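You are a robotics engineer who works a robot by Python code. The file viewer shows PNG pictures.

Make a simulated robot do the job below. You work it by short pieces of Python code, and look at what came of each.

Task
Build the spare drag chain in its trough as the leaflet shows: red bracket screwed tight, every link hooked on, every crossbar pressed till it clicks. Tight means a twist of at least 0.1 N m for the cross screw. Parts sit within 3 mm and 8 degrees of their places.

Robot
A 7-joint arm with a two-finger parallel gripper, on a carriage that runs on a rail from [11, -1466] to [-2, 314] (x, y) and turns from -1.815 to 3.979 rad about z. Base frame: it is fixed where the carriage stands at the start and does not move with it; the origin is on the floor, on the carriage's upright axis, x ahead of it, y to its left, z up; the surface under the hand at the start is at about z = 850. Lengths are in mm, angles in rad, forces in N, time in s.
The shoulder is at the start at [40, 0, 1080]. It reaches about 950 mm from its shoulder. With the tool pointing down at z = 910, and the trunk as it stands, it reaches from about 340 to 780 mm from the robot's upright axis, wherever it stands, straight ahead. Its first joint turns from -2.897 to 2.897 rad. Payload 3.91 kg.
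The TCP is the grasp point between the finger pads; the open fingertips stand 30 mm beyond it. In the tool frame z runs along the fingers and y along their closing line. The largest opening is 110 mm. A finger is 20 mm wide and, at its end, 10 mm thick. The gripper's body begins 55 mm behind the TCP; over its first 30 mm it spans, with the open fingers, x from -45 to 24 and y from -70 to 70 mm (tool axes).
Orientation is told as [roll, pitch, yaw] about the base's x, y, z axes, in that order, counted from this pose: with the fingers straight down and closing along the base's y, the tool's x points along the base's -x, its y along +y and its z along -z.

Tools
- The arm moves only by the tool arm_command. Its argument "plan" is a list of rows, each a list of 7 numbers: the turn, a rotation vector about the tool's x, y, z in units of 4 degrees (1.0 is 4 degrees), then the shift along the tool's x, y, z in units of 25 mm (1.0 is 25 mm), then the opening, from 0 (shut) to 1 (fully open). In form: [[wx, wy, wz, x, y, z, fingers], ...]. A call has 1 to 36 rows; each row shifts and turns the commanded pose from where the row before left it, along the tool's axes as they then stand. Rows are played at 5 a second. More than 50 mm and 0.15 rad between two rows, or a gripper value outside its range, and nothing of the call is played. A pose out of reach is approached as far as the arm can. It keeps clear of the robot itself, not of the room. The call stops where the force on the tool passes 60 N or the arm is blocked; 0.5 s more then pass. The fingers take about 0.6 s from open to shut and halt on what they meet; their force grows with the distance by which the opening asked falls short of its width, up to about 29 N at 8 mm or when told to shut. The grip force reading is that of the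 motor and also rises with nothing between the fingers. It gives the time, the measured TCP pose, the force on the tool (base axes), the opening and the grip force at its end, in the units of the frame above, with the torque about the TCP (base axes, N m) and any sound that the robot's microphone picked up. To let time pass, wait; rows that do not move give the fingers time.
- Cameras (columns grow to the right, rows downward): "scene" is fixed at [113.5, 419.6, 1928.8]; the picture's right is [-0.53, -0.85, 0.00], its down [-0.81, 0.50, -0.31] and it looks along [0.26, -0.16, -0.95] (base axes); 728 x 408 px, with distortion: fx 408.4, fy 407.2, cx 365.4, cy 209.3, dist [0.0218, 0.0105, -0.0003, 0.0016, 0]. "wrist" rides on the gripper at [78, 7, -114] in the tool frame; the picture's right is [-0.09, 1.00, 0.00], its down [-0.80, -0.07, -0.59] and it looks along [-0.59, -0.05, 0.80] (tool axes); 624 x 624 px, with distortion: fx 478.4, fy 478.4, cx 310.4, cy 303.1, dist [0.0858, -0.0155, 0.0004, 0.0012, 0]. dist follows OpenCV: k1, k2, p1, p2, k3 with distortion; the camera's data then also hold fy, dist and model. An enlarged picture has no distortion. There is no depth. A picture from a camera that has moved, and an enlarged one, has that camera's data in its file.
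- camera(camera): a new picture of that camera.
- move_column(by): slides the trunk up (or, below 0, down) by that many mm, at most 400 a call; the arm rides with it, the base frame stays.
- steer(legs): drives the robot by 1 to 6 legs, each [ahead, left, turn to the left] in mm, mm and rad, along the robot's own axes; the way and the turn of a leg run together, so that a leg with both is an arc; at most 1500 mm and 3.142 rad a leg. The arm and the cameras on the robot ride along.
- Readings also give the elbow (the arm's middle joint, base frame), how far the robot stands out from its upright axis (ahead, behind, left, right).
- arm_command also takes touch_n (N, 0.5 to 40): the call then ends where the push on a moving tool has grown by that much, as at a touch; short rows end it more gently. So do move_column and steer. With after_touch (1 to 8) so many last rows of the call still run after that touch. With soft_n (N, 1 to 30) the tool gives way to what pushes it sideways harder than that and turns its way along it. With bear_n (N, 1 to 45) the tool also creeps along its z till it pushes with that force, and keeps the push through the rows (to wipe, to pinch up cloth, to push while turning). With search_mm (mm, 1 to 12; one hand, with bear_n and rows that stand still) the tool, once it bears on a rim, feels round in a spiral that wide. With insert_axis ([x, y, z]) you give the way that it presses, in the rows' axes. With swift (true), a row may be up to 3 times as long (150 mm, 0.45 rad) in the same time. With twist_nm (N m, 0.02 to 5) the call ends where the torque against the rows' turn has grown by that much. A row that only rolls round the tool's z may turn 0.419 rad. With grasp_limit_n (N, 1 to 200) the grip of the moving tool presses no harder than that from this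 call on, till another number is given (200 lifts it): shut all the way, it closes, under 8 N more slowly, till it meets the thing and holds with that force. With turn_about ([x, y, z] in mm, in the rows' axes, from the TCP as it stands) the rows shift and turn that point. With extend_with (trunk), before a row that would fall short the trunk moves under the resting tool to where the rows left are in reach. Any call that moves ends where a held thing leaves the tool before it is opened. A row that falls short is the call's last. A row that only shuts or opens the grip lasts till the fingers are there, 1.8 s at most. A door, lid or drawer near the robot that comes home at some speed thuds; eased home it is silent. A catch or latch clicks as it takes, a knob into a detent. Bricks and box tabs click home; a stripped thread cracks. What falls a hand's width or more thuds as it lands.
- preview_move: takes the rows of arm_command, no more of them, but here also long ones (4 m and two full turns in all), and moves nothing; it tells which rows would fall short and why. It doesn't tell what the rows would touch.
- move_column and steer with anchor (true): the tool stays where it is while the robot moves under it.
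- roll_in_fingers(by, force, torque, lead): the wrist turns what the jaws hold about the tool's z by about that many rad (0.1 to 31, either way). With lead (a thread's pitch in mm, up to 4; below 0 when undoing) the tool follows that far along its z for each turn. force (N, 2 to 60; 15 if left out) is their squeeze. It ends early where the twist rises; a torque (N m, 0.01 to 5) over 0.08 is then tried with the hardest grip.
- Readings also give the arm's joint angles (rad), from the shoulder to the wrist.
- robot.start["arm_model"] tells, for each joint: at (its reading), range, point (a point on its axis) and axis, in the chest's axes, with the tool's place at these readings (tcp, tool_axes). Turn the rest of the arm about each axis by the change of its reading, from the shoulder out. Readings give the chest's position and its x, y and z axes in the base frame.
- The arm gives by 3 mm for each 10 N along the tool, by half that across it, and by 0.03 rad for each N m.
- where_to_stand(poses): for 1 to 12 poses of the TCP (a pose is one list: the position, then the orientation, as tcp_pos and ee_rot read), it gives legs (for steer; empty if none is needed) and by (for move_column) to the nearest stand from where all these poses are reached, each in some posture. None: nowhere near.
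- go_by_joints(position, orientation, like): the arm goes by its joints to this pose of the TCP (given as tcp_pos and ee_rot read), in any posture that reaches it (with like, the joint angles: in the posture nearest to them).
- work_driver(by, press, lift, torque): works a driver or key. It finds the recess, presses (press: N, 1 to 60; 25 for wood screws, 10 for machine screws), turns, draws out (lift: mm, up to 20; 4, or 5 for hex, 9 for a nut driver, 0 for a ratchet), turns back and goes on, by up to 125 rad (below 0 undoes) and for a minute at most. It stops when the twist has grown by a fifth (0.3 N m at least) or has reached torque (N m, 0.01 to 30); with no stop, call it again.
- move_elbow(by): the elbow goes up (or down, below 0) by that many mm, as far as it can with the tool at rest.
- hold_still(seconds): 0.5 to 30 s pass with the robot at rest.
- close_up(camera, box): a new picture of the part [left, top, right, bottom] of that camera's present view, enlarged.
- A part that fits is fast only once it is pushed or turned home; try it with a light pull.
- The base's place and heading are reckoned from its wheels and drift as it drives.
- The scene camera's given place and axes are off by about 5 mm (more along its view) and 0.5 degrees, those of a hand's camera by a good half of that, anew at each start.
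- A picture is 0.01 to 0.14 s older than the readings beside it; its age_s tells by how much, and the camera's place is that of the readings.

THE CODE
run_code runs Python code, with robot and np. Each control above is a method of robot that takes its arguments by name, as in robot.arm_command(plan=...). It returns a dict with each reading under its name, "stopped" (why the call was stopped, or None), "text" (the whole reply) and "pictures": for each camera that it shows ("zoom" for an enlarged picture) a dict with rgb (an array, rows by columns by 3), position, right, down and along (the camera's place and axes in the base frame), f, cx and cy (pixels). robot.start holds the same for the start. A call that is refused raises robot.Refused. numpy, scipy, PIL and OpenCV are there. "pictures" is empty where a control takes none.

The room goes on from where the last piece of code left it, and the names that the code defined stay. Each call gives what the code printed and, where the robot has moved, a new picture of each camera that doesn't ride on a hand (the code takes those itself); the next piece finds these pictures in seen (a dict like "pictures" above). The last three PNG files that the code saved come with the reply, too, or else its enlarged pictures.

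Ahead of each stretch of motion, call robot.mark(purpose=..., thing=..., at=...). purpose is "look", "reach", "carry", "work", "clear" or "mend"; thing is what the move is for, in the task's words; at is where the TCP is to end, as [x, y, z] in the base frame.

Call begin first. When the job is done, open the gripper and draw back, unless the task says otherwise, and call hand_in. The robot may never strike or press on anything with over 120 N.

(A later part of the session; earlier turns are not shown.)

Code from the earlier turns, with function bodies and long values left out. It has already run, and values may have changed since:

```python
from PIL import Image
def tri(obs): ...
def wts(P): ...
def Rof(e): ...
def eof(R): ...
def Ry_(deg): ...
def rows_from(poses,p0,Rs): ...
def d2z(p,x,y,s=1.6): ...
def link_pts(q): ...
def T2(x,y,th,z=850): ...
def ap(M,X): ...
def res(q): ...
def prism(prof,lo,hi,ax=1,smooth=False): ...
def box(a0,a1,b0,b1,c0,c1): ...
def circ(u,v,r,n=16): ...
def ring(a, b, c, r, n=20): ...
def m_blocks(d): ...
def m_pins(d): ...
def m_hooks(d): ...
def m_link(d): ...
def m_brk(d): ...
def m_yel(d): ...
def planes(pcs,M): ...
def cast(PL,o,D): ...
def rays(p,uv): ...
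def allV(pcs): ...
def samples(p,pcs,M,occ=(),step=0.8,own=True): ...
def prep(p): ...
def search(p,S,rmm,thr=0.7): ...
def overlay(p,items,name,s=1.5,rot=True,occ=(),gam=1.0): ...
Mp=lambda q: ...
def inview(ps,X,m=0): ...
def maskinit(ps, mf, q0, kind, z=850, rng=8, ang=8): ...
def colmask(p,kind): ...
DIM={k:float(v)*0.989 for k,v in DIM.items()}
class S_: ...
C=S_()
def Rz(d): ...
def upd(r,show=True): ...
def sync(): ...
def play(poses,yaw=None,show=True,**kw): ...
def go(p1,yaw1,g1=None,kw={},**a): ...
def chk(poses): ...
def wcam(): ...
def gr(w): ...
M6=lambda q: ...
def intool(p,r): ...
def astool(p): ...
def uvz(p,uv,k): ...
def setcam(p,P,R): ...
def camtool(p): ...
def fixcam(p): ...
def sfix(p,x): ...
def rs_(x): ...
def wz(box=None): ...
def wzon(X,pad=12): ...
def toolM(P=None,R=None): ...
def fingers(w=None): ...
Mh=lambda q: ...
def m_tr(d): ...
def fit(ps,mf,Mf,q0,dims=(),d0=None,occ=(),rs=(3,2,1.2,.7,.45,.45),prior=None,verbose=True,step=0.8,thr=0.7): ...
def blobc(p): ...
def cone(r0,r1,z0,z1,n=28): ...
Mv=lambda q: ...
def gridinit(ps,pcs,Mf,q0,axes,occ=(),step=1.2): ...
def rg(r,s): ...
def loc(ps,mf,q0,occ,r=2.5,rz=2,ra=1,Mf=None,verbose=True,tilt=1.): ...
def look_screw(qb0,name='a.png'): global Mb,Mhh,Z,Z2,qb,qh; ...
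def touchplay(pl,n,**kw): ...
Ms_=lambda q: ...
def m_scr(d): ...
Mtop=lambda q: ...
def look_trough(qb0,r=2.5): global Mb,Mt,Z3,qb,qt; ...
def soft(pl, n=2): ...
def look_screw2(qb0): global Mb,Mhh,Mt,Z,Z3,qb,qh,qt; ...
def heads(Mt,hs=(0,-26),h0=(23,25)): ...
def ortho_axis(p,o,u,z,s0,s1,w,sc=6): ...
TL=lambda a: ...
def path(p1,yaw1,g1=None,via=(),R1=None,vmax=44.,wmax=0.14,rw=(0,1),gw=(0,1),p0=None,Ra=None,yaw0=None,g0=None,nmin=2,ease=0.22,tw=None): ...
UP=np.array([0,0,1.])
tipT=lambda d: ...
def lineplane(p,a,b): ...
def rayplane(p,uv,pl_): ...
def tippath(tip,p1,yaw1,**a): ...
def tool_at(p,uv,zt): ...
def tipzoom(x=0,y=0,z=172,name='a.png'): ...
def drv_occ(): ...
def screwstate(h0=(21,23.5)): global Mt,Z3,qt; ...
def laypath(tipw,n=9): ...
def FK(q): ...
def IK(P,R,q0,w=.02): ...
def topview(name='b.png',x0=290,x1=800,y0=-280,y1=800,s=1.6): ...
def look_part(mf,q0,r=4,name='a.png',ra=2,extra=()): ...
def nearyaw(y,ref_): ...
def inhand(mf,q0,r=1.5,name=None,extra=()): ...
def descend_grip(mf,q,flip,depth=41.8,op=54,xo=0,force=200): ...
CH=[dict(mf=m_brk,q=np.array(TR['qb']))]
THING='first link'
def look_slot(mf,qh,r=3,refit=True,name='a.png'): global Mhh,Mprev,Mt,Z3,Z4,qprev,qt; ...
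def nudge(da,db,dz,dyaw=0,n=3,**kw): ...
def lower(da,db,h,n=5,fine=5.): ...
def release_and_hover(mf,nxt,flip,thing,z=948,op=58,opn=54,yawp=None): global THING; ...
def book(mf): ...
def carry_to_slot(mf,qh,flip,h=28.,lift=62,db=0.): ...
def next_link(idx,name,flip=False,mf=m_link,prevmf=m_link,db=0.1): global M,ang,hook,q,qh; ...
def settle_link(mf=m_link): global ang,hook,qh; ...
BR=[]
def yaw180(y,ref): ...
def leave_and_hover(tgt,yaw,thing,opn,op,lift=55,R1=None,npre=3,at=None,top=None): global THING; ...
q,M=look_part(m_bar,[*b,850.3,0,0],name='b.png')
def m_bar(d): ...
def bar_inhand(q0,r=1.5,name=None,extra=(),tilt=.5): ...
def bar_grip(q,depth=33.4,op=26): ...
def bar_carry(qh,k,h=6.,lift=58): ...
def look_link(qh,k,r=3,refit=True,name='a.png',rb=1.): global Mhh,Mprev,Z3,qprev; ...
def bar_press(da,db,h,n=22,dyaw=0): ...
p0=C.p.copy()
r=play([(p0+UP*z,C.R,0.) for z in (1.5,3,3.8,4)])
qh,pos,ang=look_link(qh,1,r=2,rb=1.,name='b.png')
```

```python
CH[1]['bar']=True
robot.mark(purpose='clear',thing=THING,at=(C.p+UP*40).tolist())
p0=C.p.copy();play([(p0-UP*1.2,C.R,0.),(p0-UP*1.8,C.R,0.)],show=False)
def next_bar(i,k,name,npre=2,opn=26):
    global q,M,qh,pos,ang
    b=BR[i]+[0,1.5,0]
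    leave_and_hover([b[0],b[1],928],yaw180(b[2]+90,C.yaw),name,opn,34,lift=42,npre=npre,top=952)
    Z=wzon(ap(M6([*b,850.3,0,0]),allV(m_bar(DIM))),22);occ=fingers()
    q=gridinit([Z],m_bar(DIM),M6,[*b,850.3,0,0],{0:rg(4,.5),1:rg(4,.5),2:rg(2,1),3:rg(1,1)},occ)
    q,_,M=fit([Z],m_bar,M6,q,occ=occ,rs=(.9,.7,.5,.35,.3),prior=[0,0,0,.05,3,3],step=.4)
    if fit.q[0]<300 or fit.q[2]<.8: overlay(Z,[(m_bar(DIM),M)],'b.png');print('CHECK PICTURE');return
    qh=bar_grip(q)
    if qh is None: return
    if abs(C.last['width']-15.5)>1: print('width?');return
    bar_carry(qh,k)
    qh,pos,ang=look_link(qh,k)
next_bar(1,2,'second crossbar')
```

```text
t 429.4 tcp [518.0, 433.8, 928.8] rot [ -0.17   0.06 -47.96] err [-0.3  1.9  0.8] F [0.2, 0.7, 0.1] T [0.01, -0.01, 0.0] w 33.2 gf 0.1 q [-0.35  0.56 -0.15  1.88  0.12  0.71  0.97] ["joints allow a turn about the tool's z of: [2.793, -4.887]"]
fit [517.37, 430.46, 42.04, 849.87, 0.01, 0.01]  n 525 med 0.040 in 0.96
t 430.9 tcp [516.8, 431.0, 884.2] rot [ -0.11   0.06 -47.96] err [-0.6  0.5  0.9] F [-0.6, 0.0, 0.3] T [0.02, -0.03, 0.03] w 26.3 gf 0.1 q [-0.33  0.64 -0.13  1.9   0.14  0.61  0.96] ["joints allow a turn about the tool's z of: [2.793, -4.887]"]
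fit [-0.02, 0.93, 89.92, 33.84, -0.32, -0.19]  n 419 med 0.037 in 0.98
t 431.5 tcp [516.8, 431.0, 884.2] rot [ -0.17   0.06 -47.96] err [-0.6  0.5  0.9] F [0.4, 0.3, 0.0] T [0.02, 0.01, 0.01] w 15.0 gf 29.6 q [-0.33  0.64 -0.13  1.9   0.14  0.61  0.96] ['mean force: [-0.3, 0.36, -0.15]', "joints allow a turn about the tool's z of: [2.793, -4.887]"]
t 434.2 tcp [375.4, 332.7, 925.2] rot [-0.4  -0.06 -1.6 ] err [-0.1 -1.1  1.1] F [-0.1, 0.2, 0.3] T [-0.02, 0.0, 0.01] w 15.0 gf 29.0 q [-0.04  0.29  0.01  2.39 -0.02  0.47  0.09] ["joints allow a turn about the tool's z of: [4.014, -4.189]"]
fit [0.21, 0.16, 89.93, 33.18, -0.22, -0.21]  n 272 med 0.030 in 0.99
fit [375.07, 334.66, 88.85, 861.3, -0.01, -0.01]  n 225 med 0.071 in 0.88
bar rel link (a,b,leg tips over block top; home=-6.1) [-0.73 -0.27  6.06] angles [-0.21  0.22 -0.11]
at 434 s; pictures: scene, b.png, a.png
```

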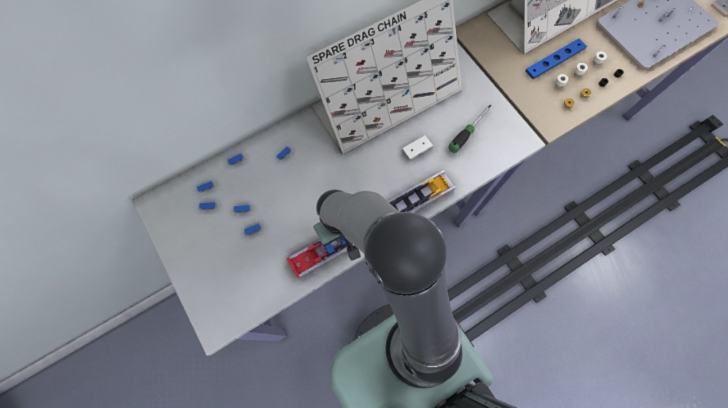

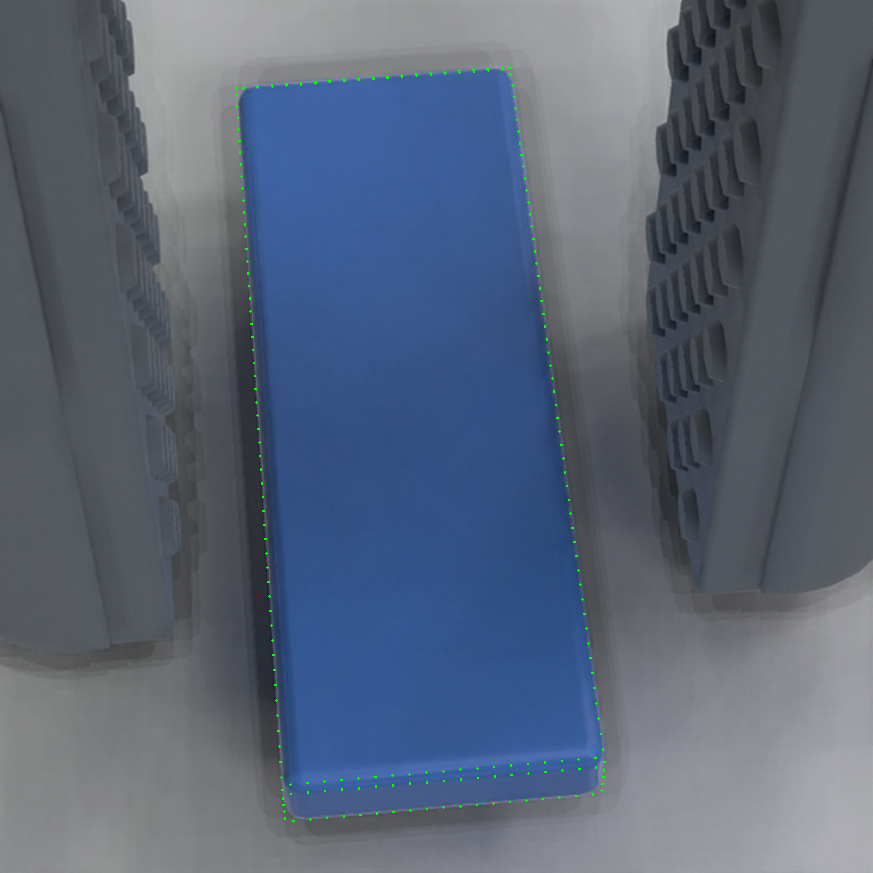

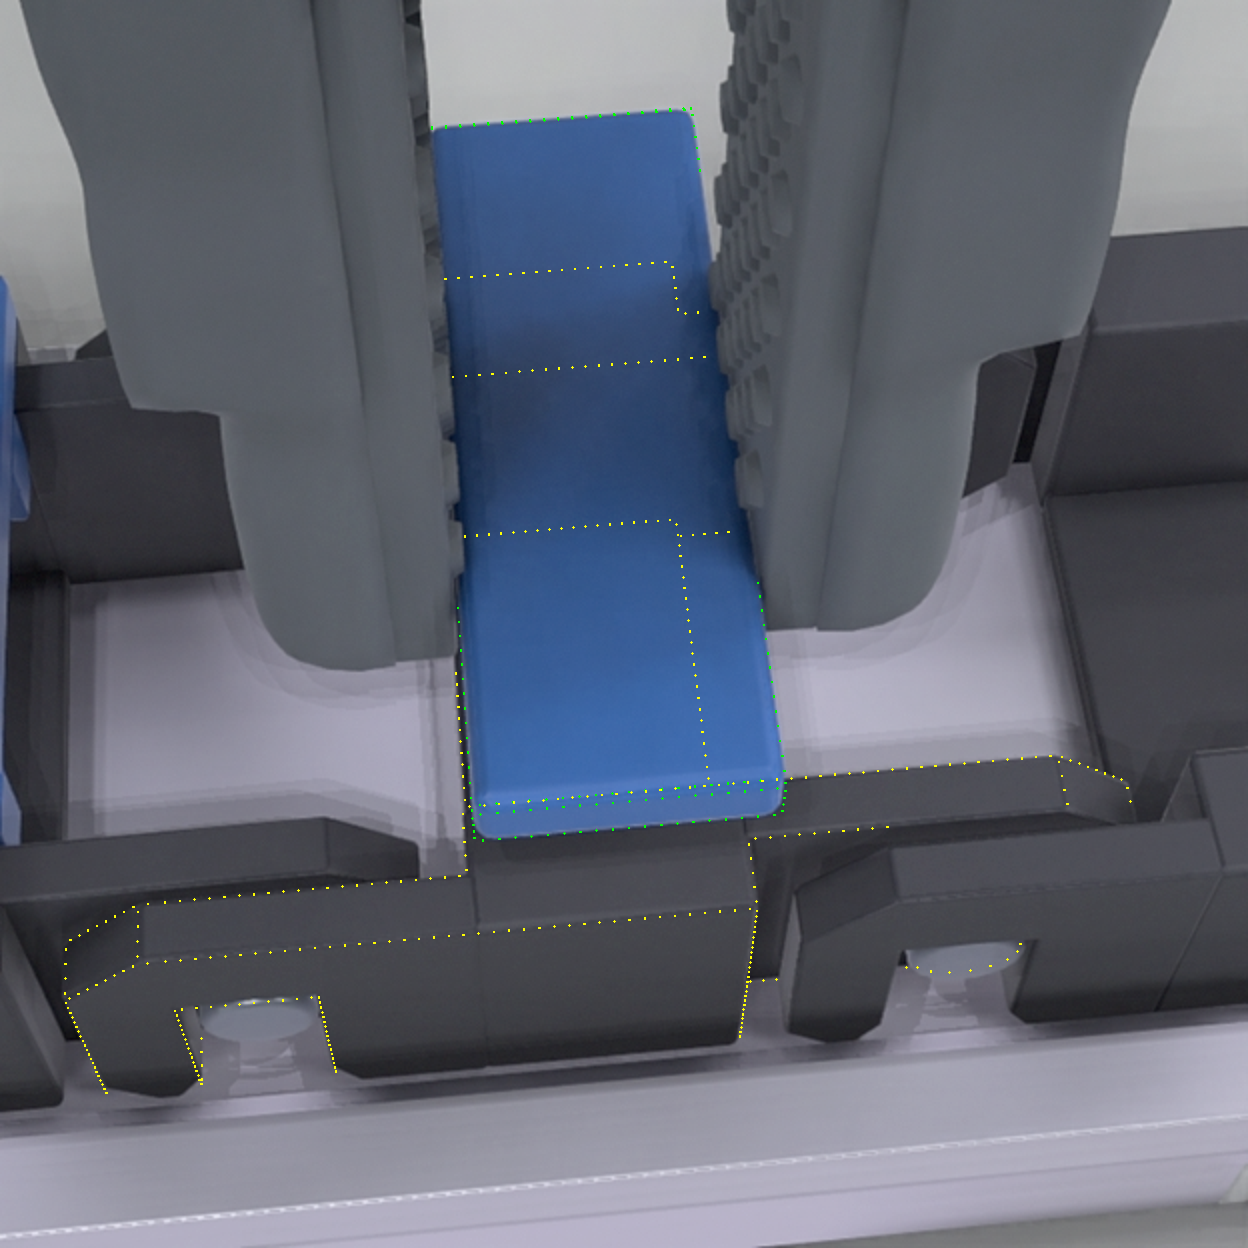

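```python
def bar_press(da,db,h,n=31,dyaw=0):
    dv=Rz(qprev[2])@np.array([da,db,0]);p0=C.p.copy();tot=h+5.4+n*.3+4;zs=[.6,2.]
    while zs[-1]<tot: zs.append(zs[-1]+(2.4 if zs[-1]<h+5.4+4 else 1.3))
    robot.mark(purpose='work',thing=THING,at=(p0+dv-UP*(h+5.4)).tolist())
    R=Ry_(dyaw)@Ry_(0).T@C.R
    r=touchplay([(p0+dv-UP*z,R,C.g) for z in zs],n);C.yaw+=dyaw;print('went down %.1f of %.1f'%(p0[2]-C.p[2],h+5.4),'HEARD',r.get('heard'));return r
r=bar_press(0.5,0.2,pos[2])
qh,pos,ang=look_link(qh,2,r=2,rb=1.5)
```

```text
t 437.2 tcp [375.0, 334.3, 912.9] rot [-0.06  0.17 -1.49] err [-0.3  0.  14.3] F [-2.9, 0.2, 1.6] T [-0.04, 0.14, 0.04] w 15.0 gf 29.2 q [-0.03  0.32  0.01  2.39 -0.01  0.44  0.08] ["joints allow a turn about the tool's z of: [4.014, -4.189]", 'heard: snap', "stopped in row 13: the force on the tool changed by as much as was asked; the commanded pose now lies on the row's line, as far along as the tool got"]
STOPPED stopped in row 13: the force on the tool changed by as much as was asked; the commanded pose now lies on the row's line, as far along as the tool got
went down 11.2 of 11.5 HEARD snap
fit [0.07, 0.12, 89.84, 33.4, -0.35, -0.15]  n 274 med 0.030 in 0.99
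fit [375.2, 334.42, 89.09, 861.38, -0.01, 0.0]  n 199 med 0.035 in 0.89
bar rel link (a,b,leg tips over block top; home=-6.1) [-0.03 -0.06 -5.42] angles [-0.34  0.15 -0.27]
at 437 s; pictures: scene, a.png
```

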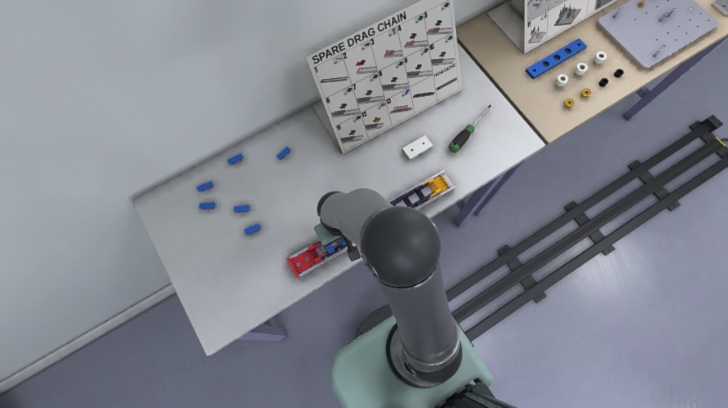

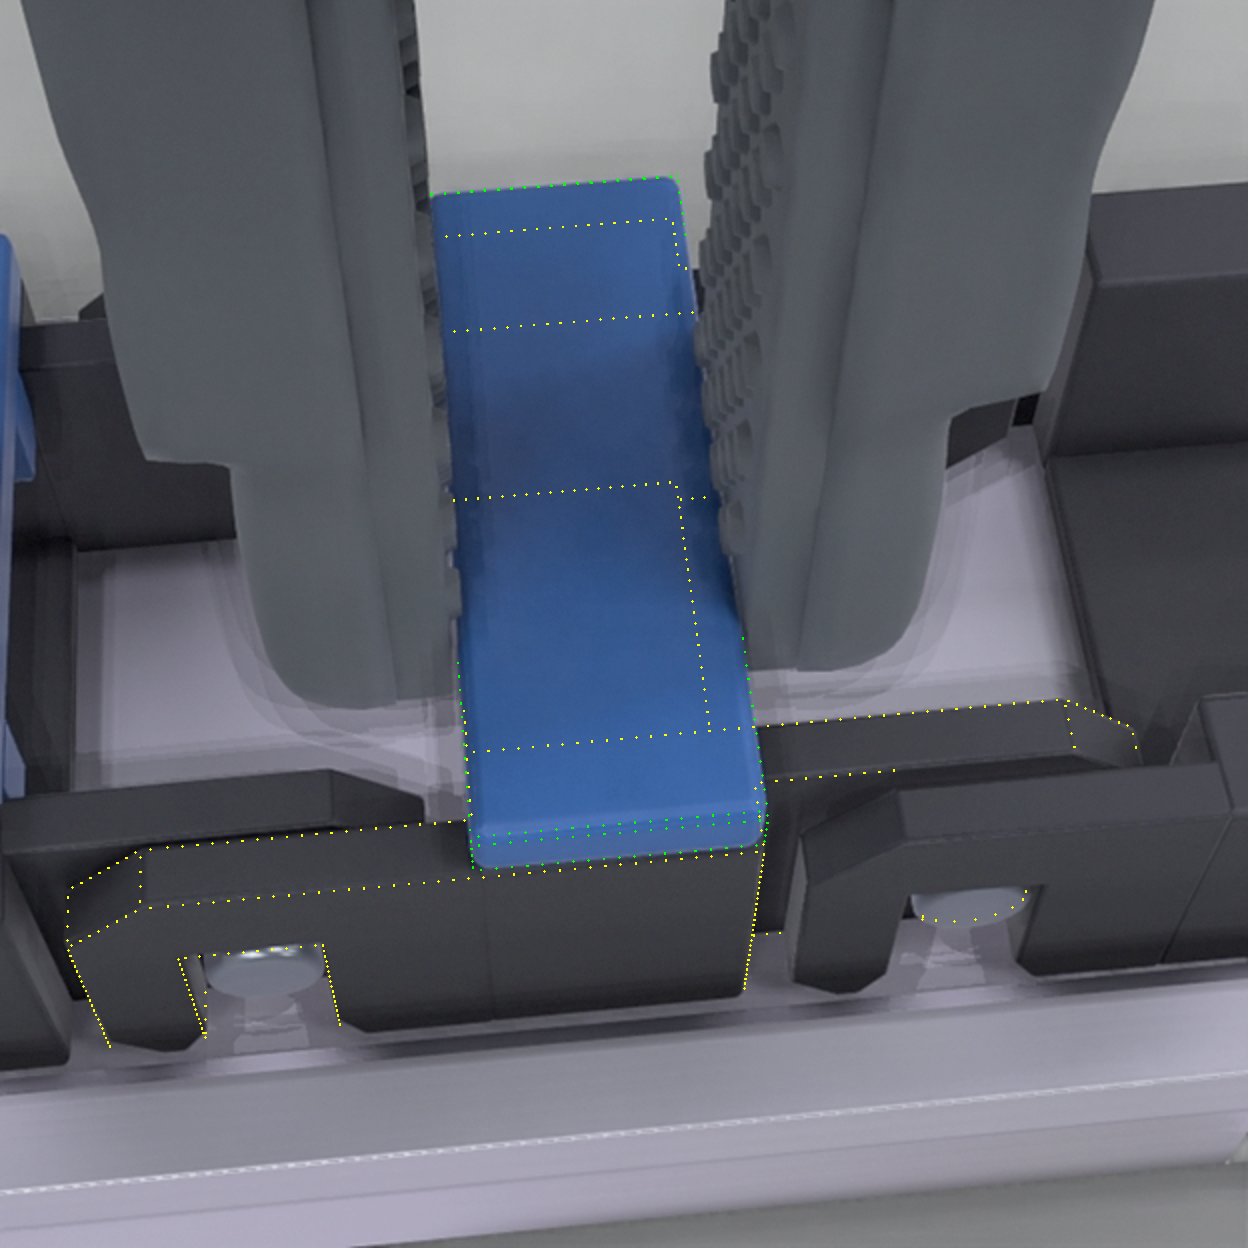

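```python
def booked_bar(k):
    CH[k]['bar']=True;CH[k]['q']=np.r_[qprev[:3],861.,0,0]
booked_bar(2)
next_bar(2,3,'third crossbar')
```

```text
t 441.2 tcp [530.2, 528.1, 928.5] rot [ 0.   -0.06 81.42] err [-1.1  2.   0.5] F [-0.2, 0.1, 0.2] T [0.05, 0.0, 0.04] w 34.0 gf 0.0 q [-0.14  0.66  0.35  1.73 -0.3   0.8  -0.79] ["joints allow a turn about the tool's z of: [4.887, -2.793]"]
fit [530.86, 523.82, -8.59, 849.76, -0.01, -0.0]  n 411 med 0.036 in 0.98
t 442.7 tcp [530.6, 524.9, 884.1] rot [-0.11 -0.06 81.42] err [-0.3  1.1  0.9] F [-0.4, 0.5, -0.6] T [0.0, -0.01, 0.02] w 26.0 gf 0.1 q [-0.15  0.74  0.32  1.74 -0.33  0.71 -0.77] ["joints allow a turn about the tool's z of: [4.887, -2.793]"]
fit [-0.59, 1.08, 90.13, 33.32, 0.11, -0.1]  n 419 med 0.043 in 0.99
t 443.2 tcp [530.5, 524.9, 884.2] rot [-0.11 -0.06 81.42] err [-0.4  1.1  1. ] F [0.0, -0.1, 0.0] T [-0.04, 0.03, -0.03] w 15.2 gf 28.9 q [-0.15  0.74  0.32  1.74 -0.33  0.71 -0.77] ['mean force: [0.02, 0.15, -0.26]', "joints allow a turn about the tool's z of: [4.887, -2.793]"]
t 446.8 tcp [376.2, 292.6, 924.5] rot [-0.17  0.11 -1.15] err [2.5 0.8 0.9] F [-1.2, -1.0, -0.7] T [-0.04, -0.02, 0.01] w 15.2 gf 28.9 q [ 0.07  0.29 -0.01  2.39  0.    0.47 -0.05] ["joints allow a turn about the tool's z of: [4.189, -4.014]"]
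fit [-0.6, 0.24, 89.94, 33.28, -0.14, -0.07]  n 269 med 0.026 in 0.98
fit [372.16, 291.21, 88.76, 861.7, -0.01, -0.01]  n 211 med 0.066 in 0.88
bar rel link (a,b,leg tips over block top; home=-6.1) [ 0.87 -2.16  5.04] angles [-0.13  0.08  0.29]
at 447 s; pictures: scene, b.png, a.png
```

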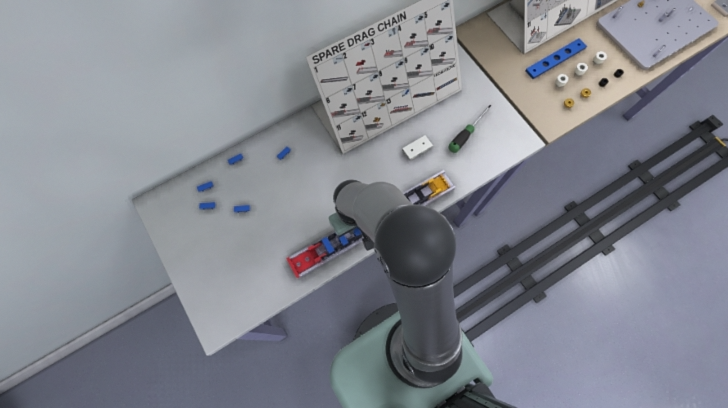

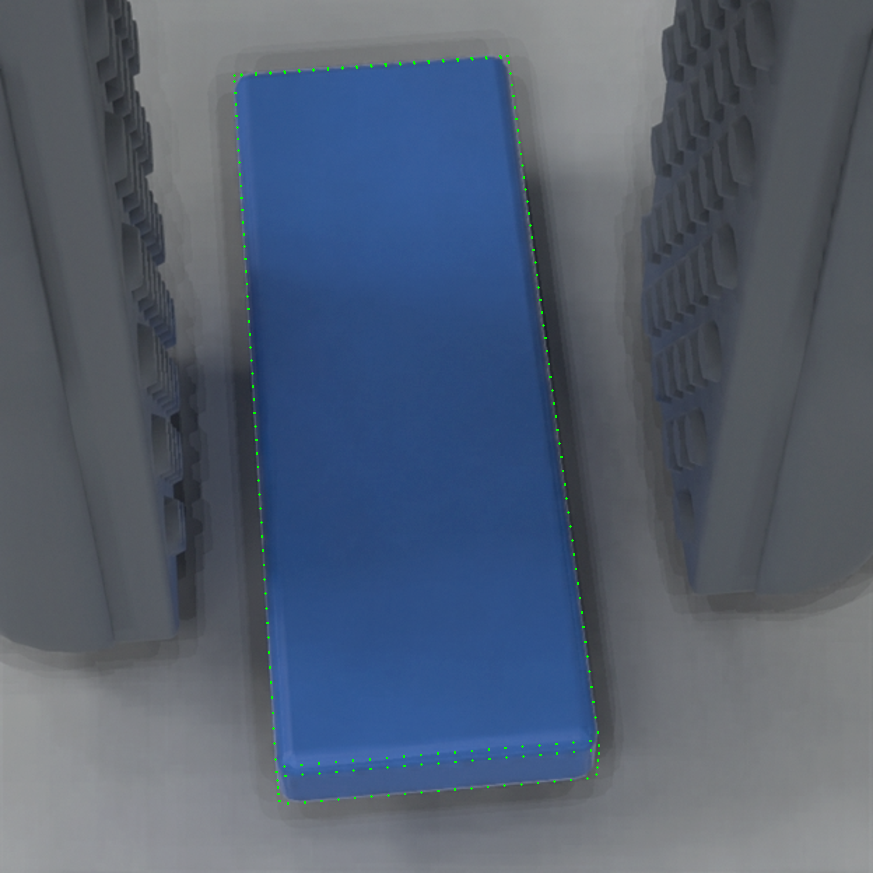

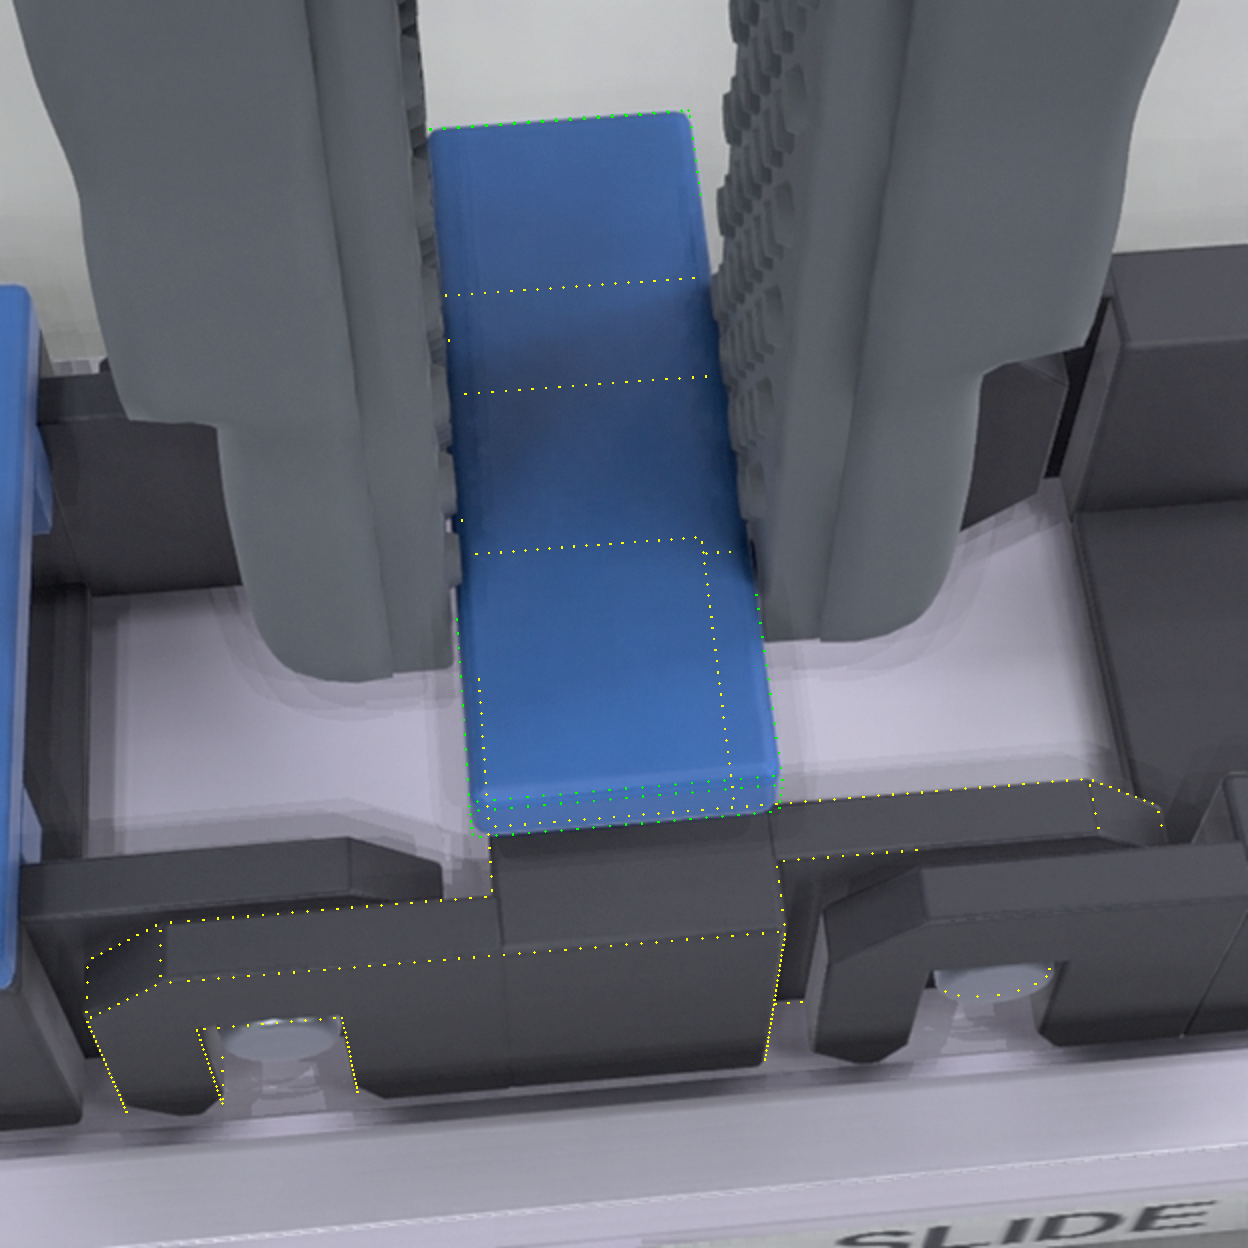

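```python
r=bar_press(-0.55,1.7,pos[2])
qh,pos,ang=look_link(qh,3,r=2.5,rb=1.5)
```

```text
t 449.7 tcp [374.2, 291.8, 913.5] rot [-0.17  0.11 -1.15] err [ 2.2  0.5 14.1] F [-0.4, -0.2, 3.0] T [0.02, 0.08, 0.03] w 15.2 gf 28.7 q [ 0.07  0.31 -0.01  2.4   0.    0.43 -0.06] ["joints allow a turn about the tool's z of: [4.189, -4.014]", 'heard: snap', "stopped in row 12: the force on the tool changed by as much as was asked; the commanded pose now lies on the row's line, as far along as the tool got"]
STOPPED stopped in row 12: the force on the tool changed by as much as was asked; the commanded pose now lies on the row's line, as far along as the tool got
went down 10.1 of 10.4 HEARD snap
fit [-0.58, 0.26, 89.88, 33.08, -0.43, -0.05]  n 275 med 0.029 in 0.99
fit [372.52, 291.38, 88.29, 862.68, -0.01, 0.0]  n 202 med 0.049 in 0.87
bar rel link (a,b,leg tips over block top; home=-6.1) [ 0.16 -0.07 -5.8 ] angles [-0.43  0.04  0.81]
at 450 s; pictures: scene, a.png
```

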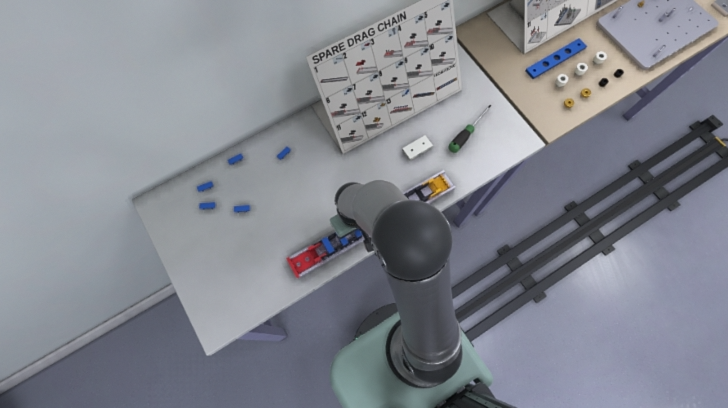

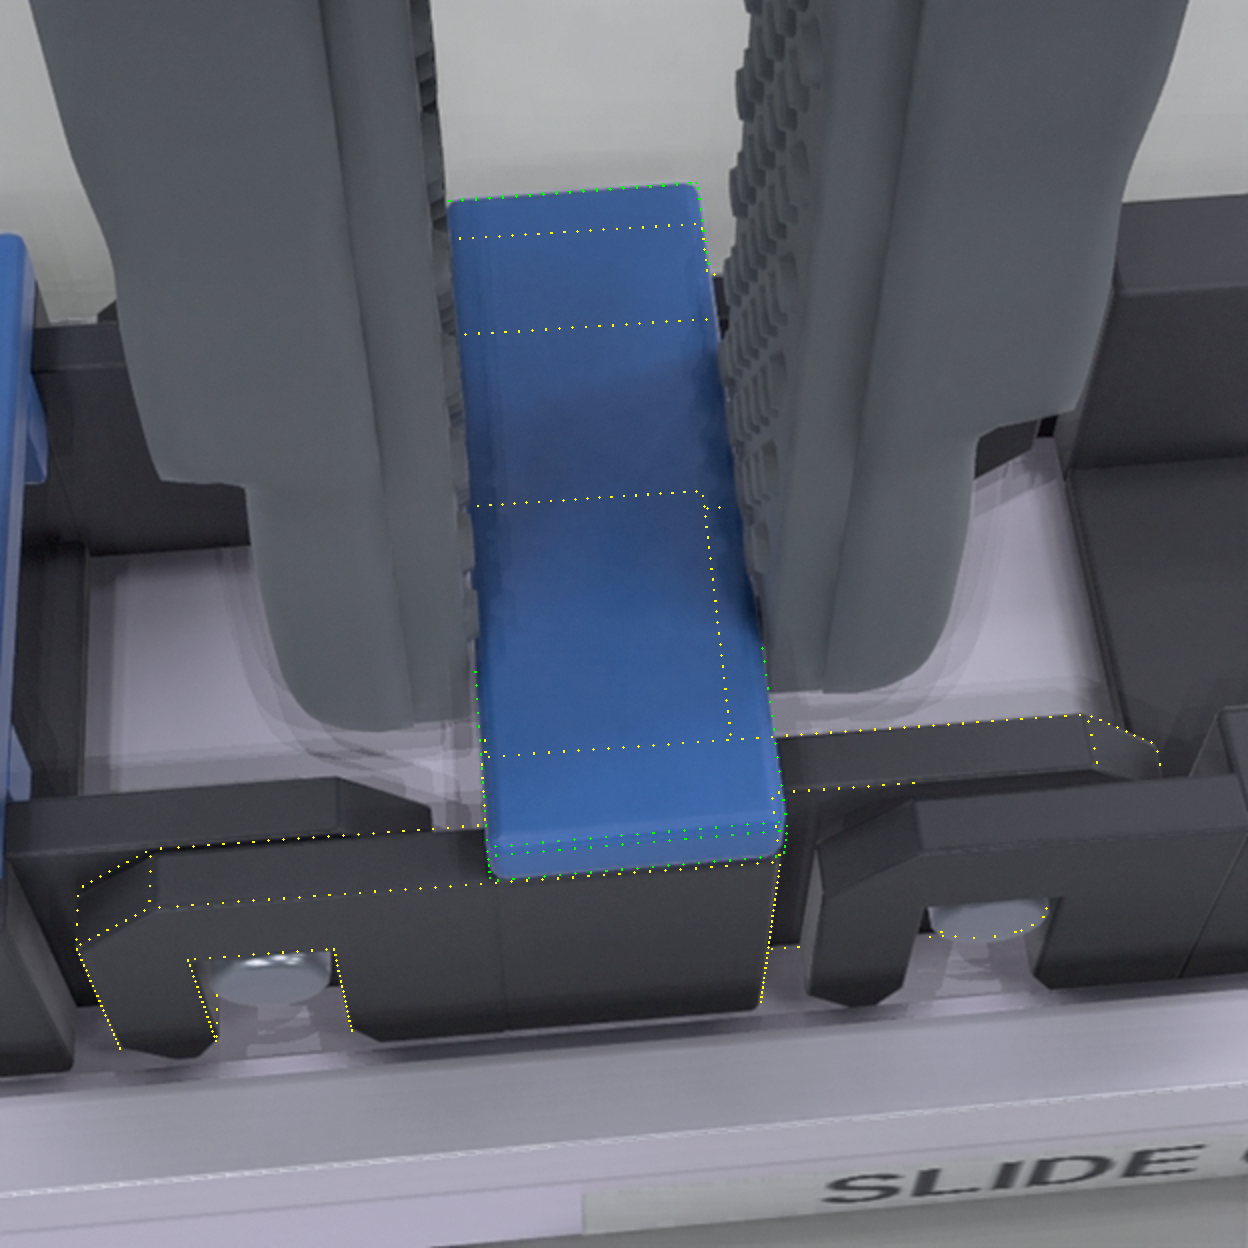

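```python
booked_bar(3)
next_bar(3,4,'fourth crossbar')
Image.fromarray(np.asarray(wz([130,0,490,360])['rgb'])).rotate(180).resize((936,936)).save('b.png')
```

```text
t 453.8 tcp [600.3, 523.8, 927.4] rot [ 0.    0.   63.31] err [ 0.9 -0.2 -0.6] F [-0.3, 0.3, -0.2] T [0.0, 0.03, 0.0] w 34.1 gf 0.0 q [-0.17  0.79  0.27  1.46 -0.24  0.92 -0.59] ["joints allow a turn about the tool's z of: [4.363, -2.793]"]
fit [597.69, 523.9, -26.21, 850.4, 0.0, -0.0]  n 411 med 0.038 in 0.99
t 455.3 tcp [598.3, 524.4, 885.9] rot [-0.06 -0.06 63.71] err [0.6 0.5 2.1] F [-0.2, 0.5, -0.1] T [0.0, 0.02, -0.03] w 26.2 gf 0.0 q [-0.18  0.85  0.26  1.48 -0.26  0.84 -0.58] ["joints allow a turn about the tool's z of: [4.363, -2.793]"]
fit [-0.15, -0.48, 90.27, 35.18, -0.28, -0.11]  n 421 med 0.043 in 0.99
t 455.9 tcp [598.4, 524.4, 885.8] rot [-0.06 -0.06 63.71] err [0.7 0.5 2. ] F [0.6, -0.6, 0.6] T [0.0, -0.04, 0.03] w 14.9 gf 28.9 q [-0.18  0.85  0.26  1.48 -0.26  0.84 -0.58] ['mean force: [0.19, -0.12, 0.07]', "joints allow a turn about the tool's z of: [4.363, -2.793]"]
t 459.3 tcp [372.5, 249.8, 925.8] rot [-0.06 -0.23 -1.72] err [-0.7 -0.1  0.4] F [0.0, 0.0, -0.3] T [0.02, 0.01, 0.02] w 15.0 gf 28.7 q [ 0.18  0.29 -0.03  2.38  0.02  0.47 -0.19] ["joints allow a turn about the tool's z of: [4.189, -3.84]"]
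fit [-0.09, 0.35, 90.04, 34.74, -0.47, -0.09]  n 276 med 0.027 in 0.98
fit [372.65, 250.24, 89.01, 861.8, -0.0, -0.0]  n 222 med 0.060 in 0.88
bar rel link (a,b,leg tips over block top; home=-6.1) [ 0.06 -0.66  5.34] angles [-0.46  0.09 -0.48]
at 459 s; pictures: scene, a.png, b.png
```

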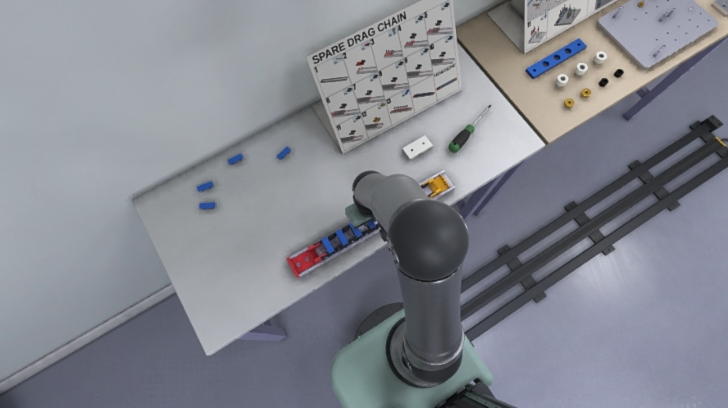

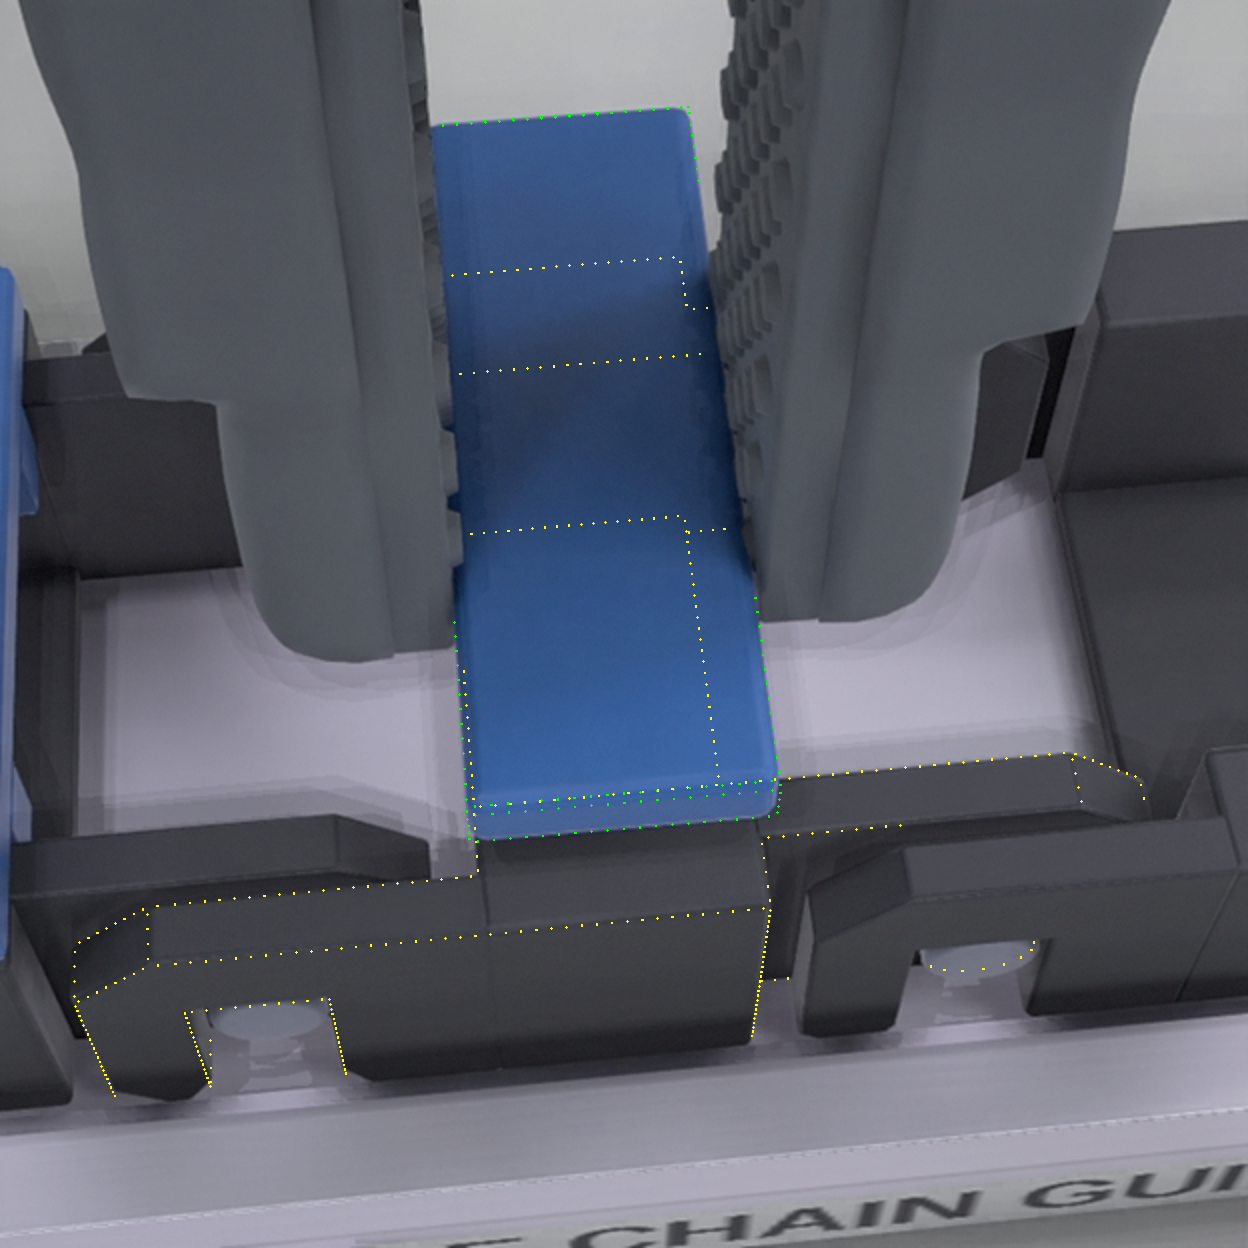

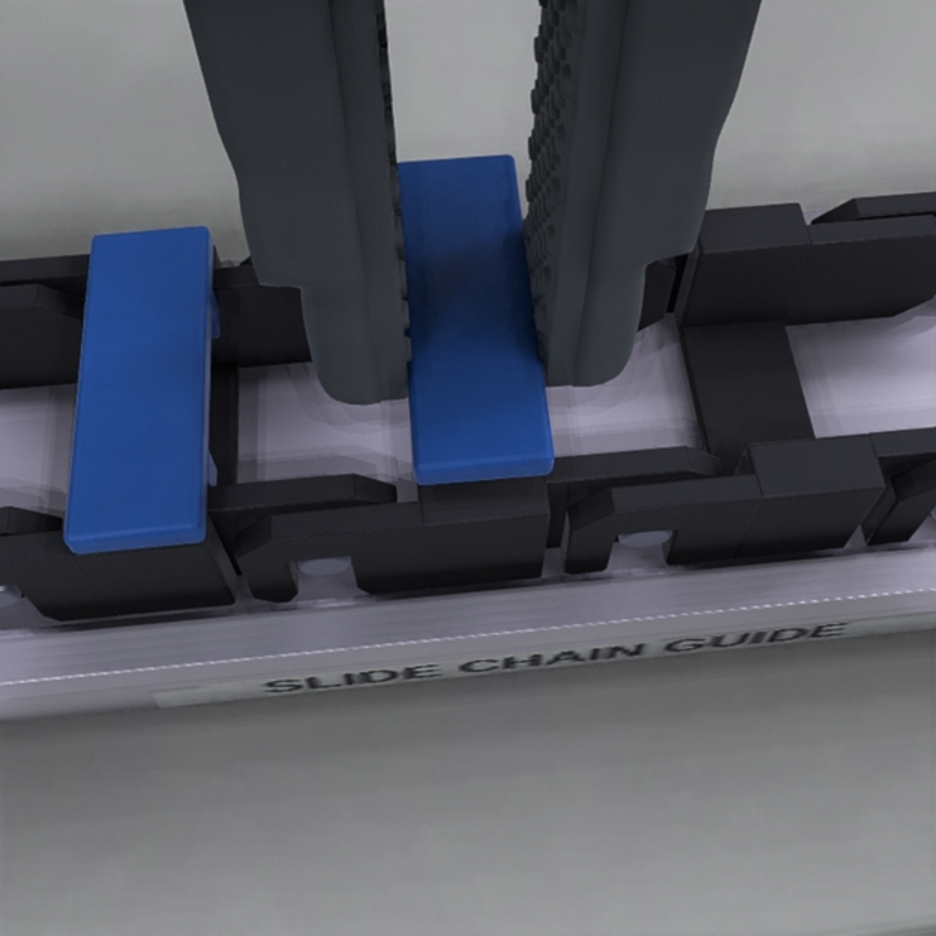

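```python
def press_and_check(k):
    global qh,pos,ang
    f=lambda e:-np.sign(e)*max(abs(e)-.4,abs(e)*.5)
    r=bar_press(f(pos[0]),f(pos[1]),pos[2])
    qh,pos,ang=look_link(qh,k,r=2.5,rb=1.5,name='c.png')
    ok=r.get('heard')=='snap' and abs(pos[0])<1 and abs(pos[1])<.7 and pos[2]<-5
    if ok: booked_bar(k)
    return ok
if press_and_check(4): next_bar(4,5,'fifth crossbar')
```

```text
t 462.4 tcp [373.5, 250.4, 914.1] rot [-0.06 -0.11 -1.6 ] err [ 0.6  0.5 12.9] F [-0.8, -0.2, 3.4] T [-0.02, 0.02, 0.02] w 15.0 gf 28.5 q [ 0.18  0.32 -0.03  2.38  0.02  0.44 -0.19] ["joints allow a turn about the tool's z of: [4.363, -4.014]", 'heard: snap', "stopped in row 13: the force on the tool changed by as much as was asked; the commanded pose now lies on the row's line, as far along as the tool got"]
STOPPED stopped in row 13: the force on the tool changed by as much as was asked; the commanded pose now lies on the row's line, as far along as the tool got
went down 11.3 of 10.7 HEARD snap
fit [-0.05, 0.36, 89.97, 34.69, -0.41, -0.05]  n 277 med 0.030 in 0.99
fit [372.82, 250.3, 88.89, 861.4, -0.01, -0.0]  n 198 med 0.039 in 0.92
bar rel link (a,b,leg tips over block top; home=-6.1) [-0.02 -0.13 -5.53] angles [-0.39  0.06 -0.29]
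t 466.8 tcp [659.3, 600.5, 928.1] rot [-0.17 -0.06 61.65] err [ 1.3 -0.5  0.1] F [0.3, 0.5, 0.6] T [0.0, -0.07, 0.01] w 35.1 gf 0.0 q [-0.3   1.01  0.26  1.01 -0.25  1.14 -0.53] ["joints allow a turn about the tool's z of: [4.014, -2.793]"]
fit [656.2, 601.48, -28.5, 848.78, 0.0, -0.0]  n 416 med 0.033 in 0.97
t 468.3 tcp [656.5, 602.0, 883.2] rot [-0.23  0.11 61.19] err [0.3 0.5 0.3] F [0.7, -0.4, -0.2] T [0.01, 0.02, -0.03] w 25.9 gf 0.2 q [-0.31  1.07  0.25  1.03 -0.26  1.07 -0.51] ["joints allow a turn about the tool's z of: [4.014, -2.793]"]
fit [1.28, -0.72, 89.62, 34.07, -0.38, -0.14]  n 535 med 0.035 in 0.98
t 468.9 tcp [656.4, 601.9, 883.2] rot [-0.23  0.11 61.19] err [0.2 0.4 0.3] F [1.1, 0.2, 0.2] T [0.0, -0.01, 0.0] w 15.3 gf 29.2 q [-0.31  1.07  0.25  1.03 -0.26  1.07 -0.51] ['mean force: [0.03, -0.23, -0.12]', "joints allow a turn about the tool's z of: [4.014, -2.793]"]
t 472.3 tcp [371.7, 209.8, 925.0] rot [ 0.   -0.29 -1.72] err [-0.2  1.   0.7] F [-0.8, 0.6, 0.0] T [-0.03, -0.01, -0.04] w 15.3 gf 29.5 q [ 0.29  0.31 -0.04  2.35  0.03  0.48 -0.31] ["joints allow a turn about the tool's z of: [4.363, -3.84]"]
fit [0.96, 0.2, 89.71, 33.79, -0.26, -0.16]  n 278 med 0.028 in 0.99
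fit [372.27, 208.37, 89.09, 862.1, -0.01, -0.01]  n 245 med 0.045 in 0.90
bar rel link (a,b,leg tips over block top; home=-6.1) [0.65 1.35 4.88] angles [-0.25  0.17 -0.24]
at 472 s; pictures: scene, c.png, b.png, a.png
```

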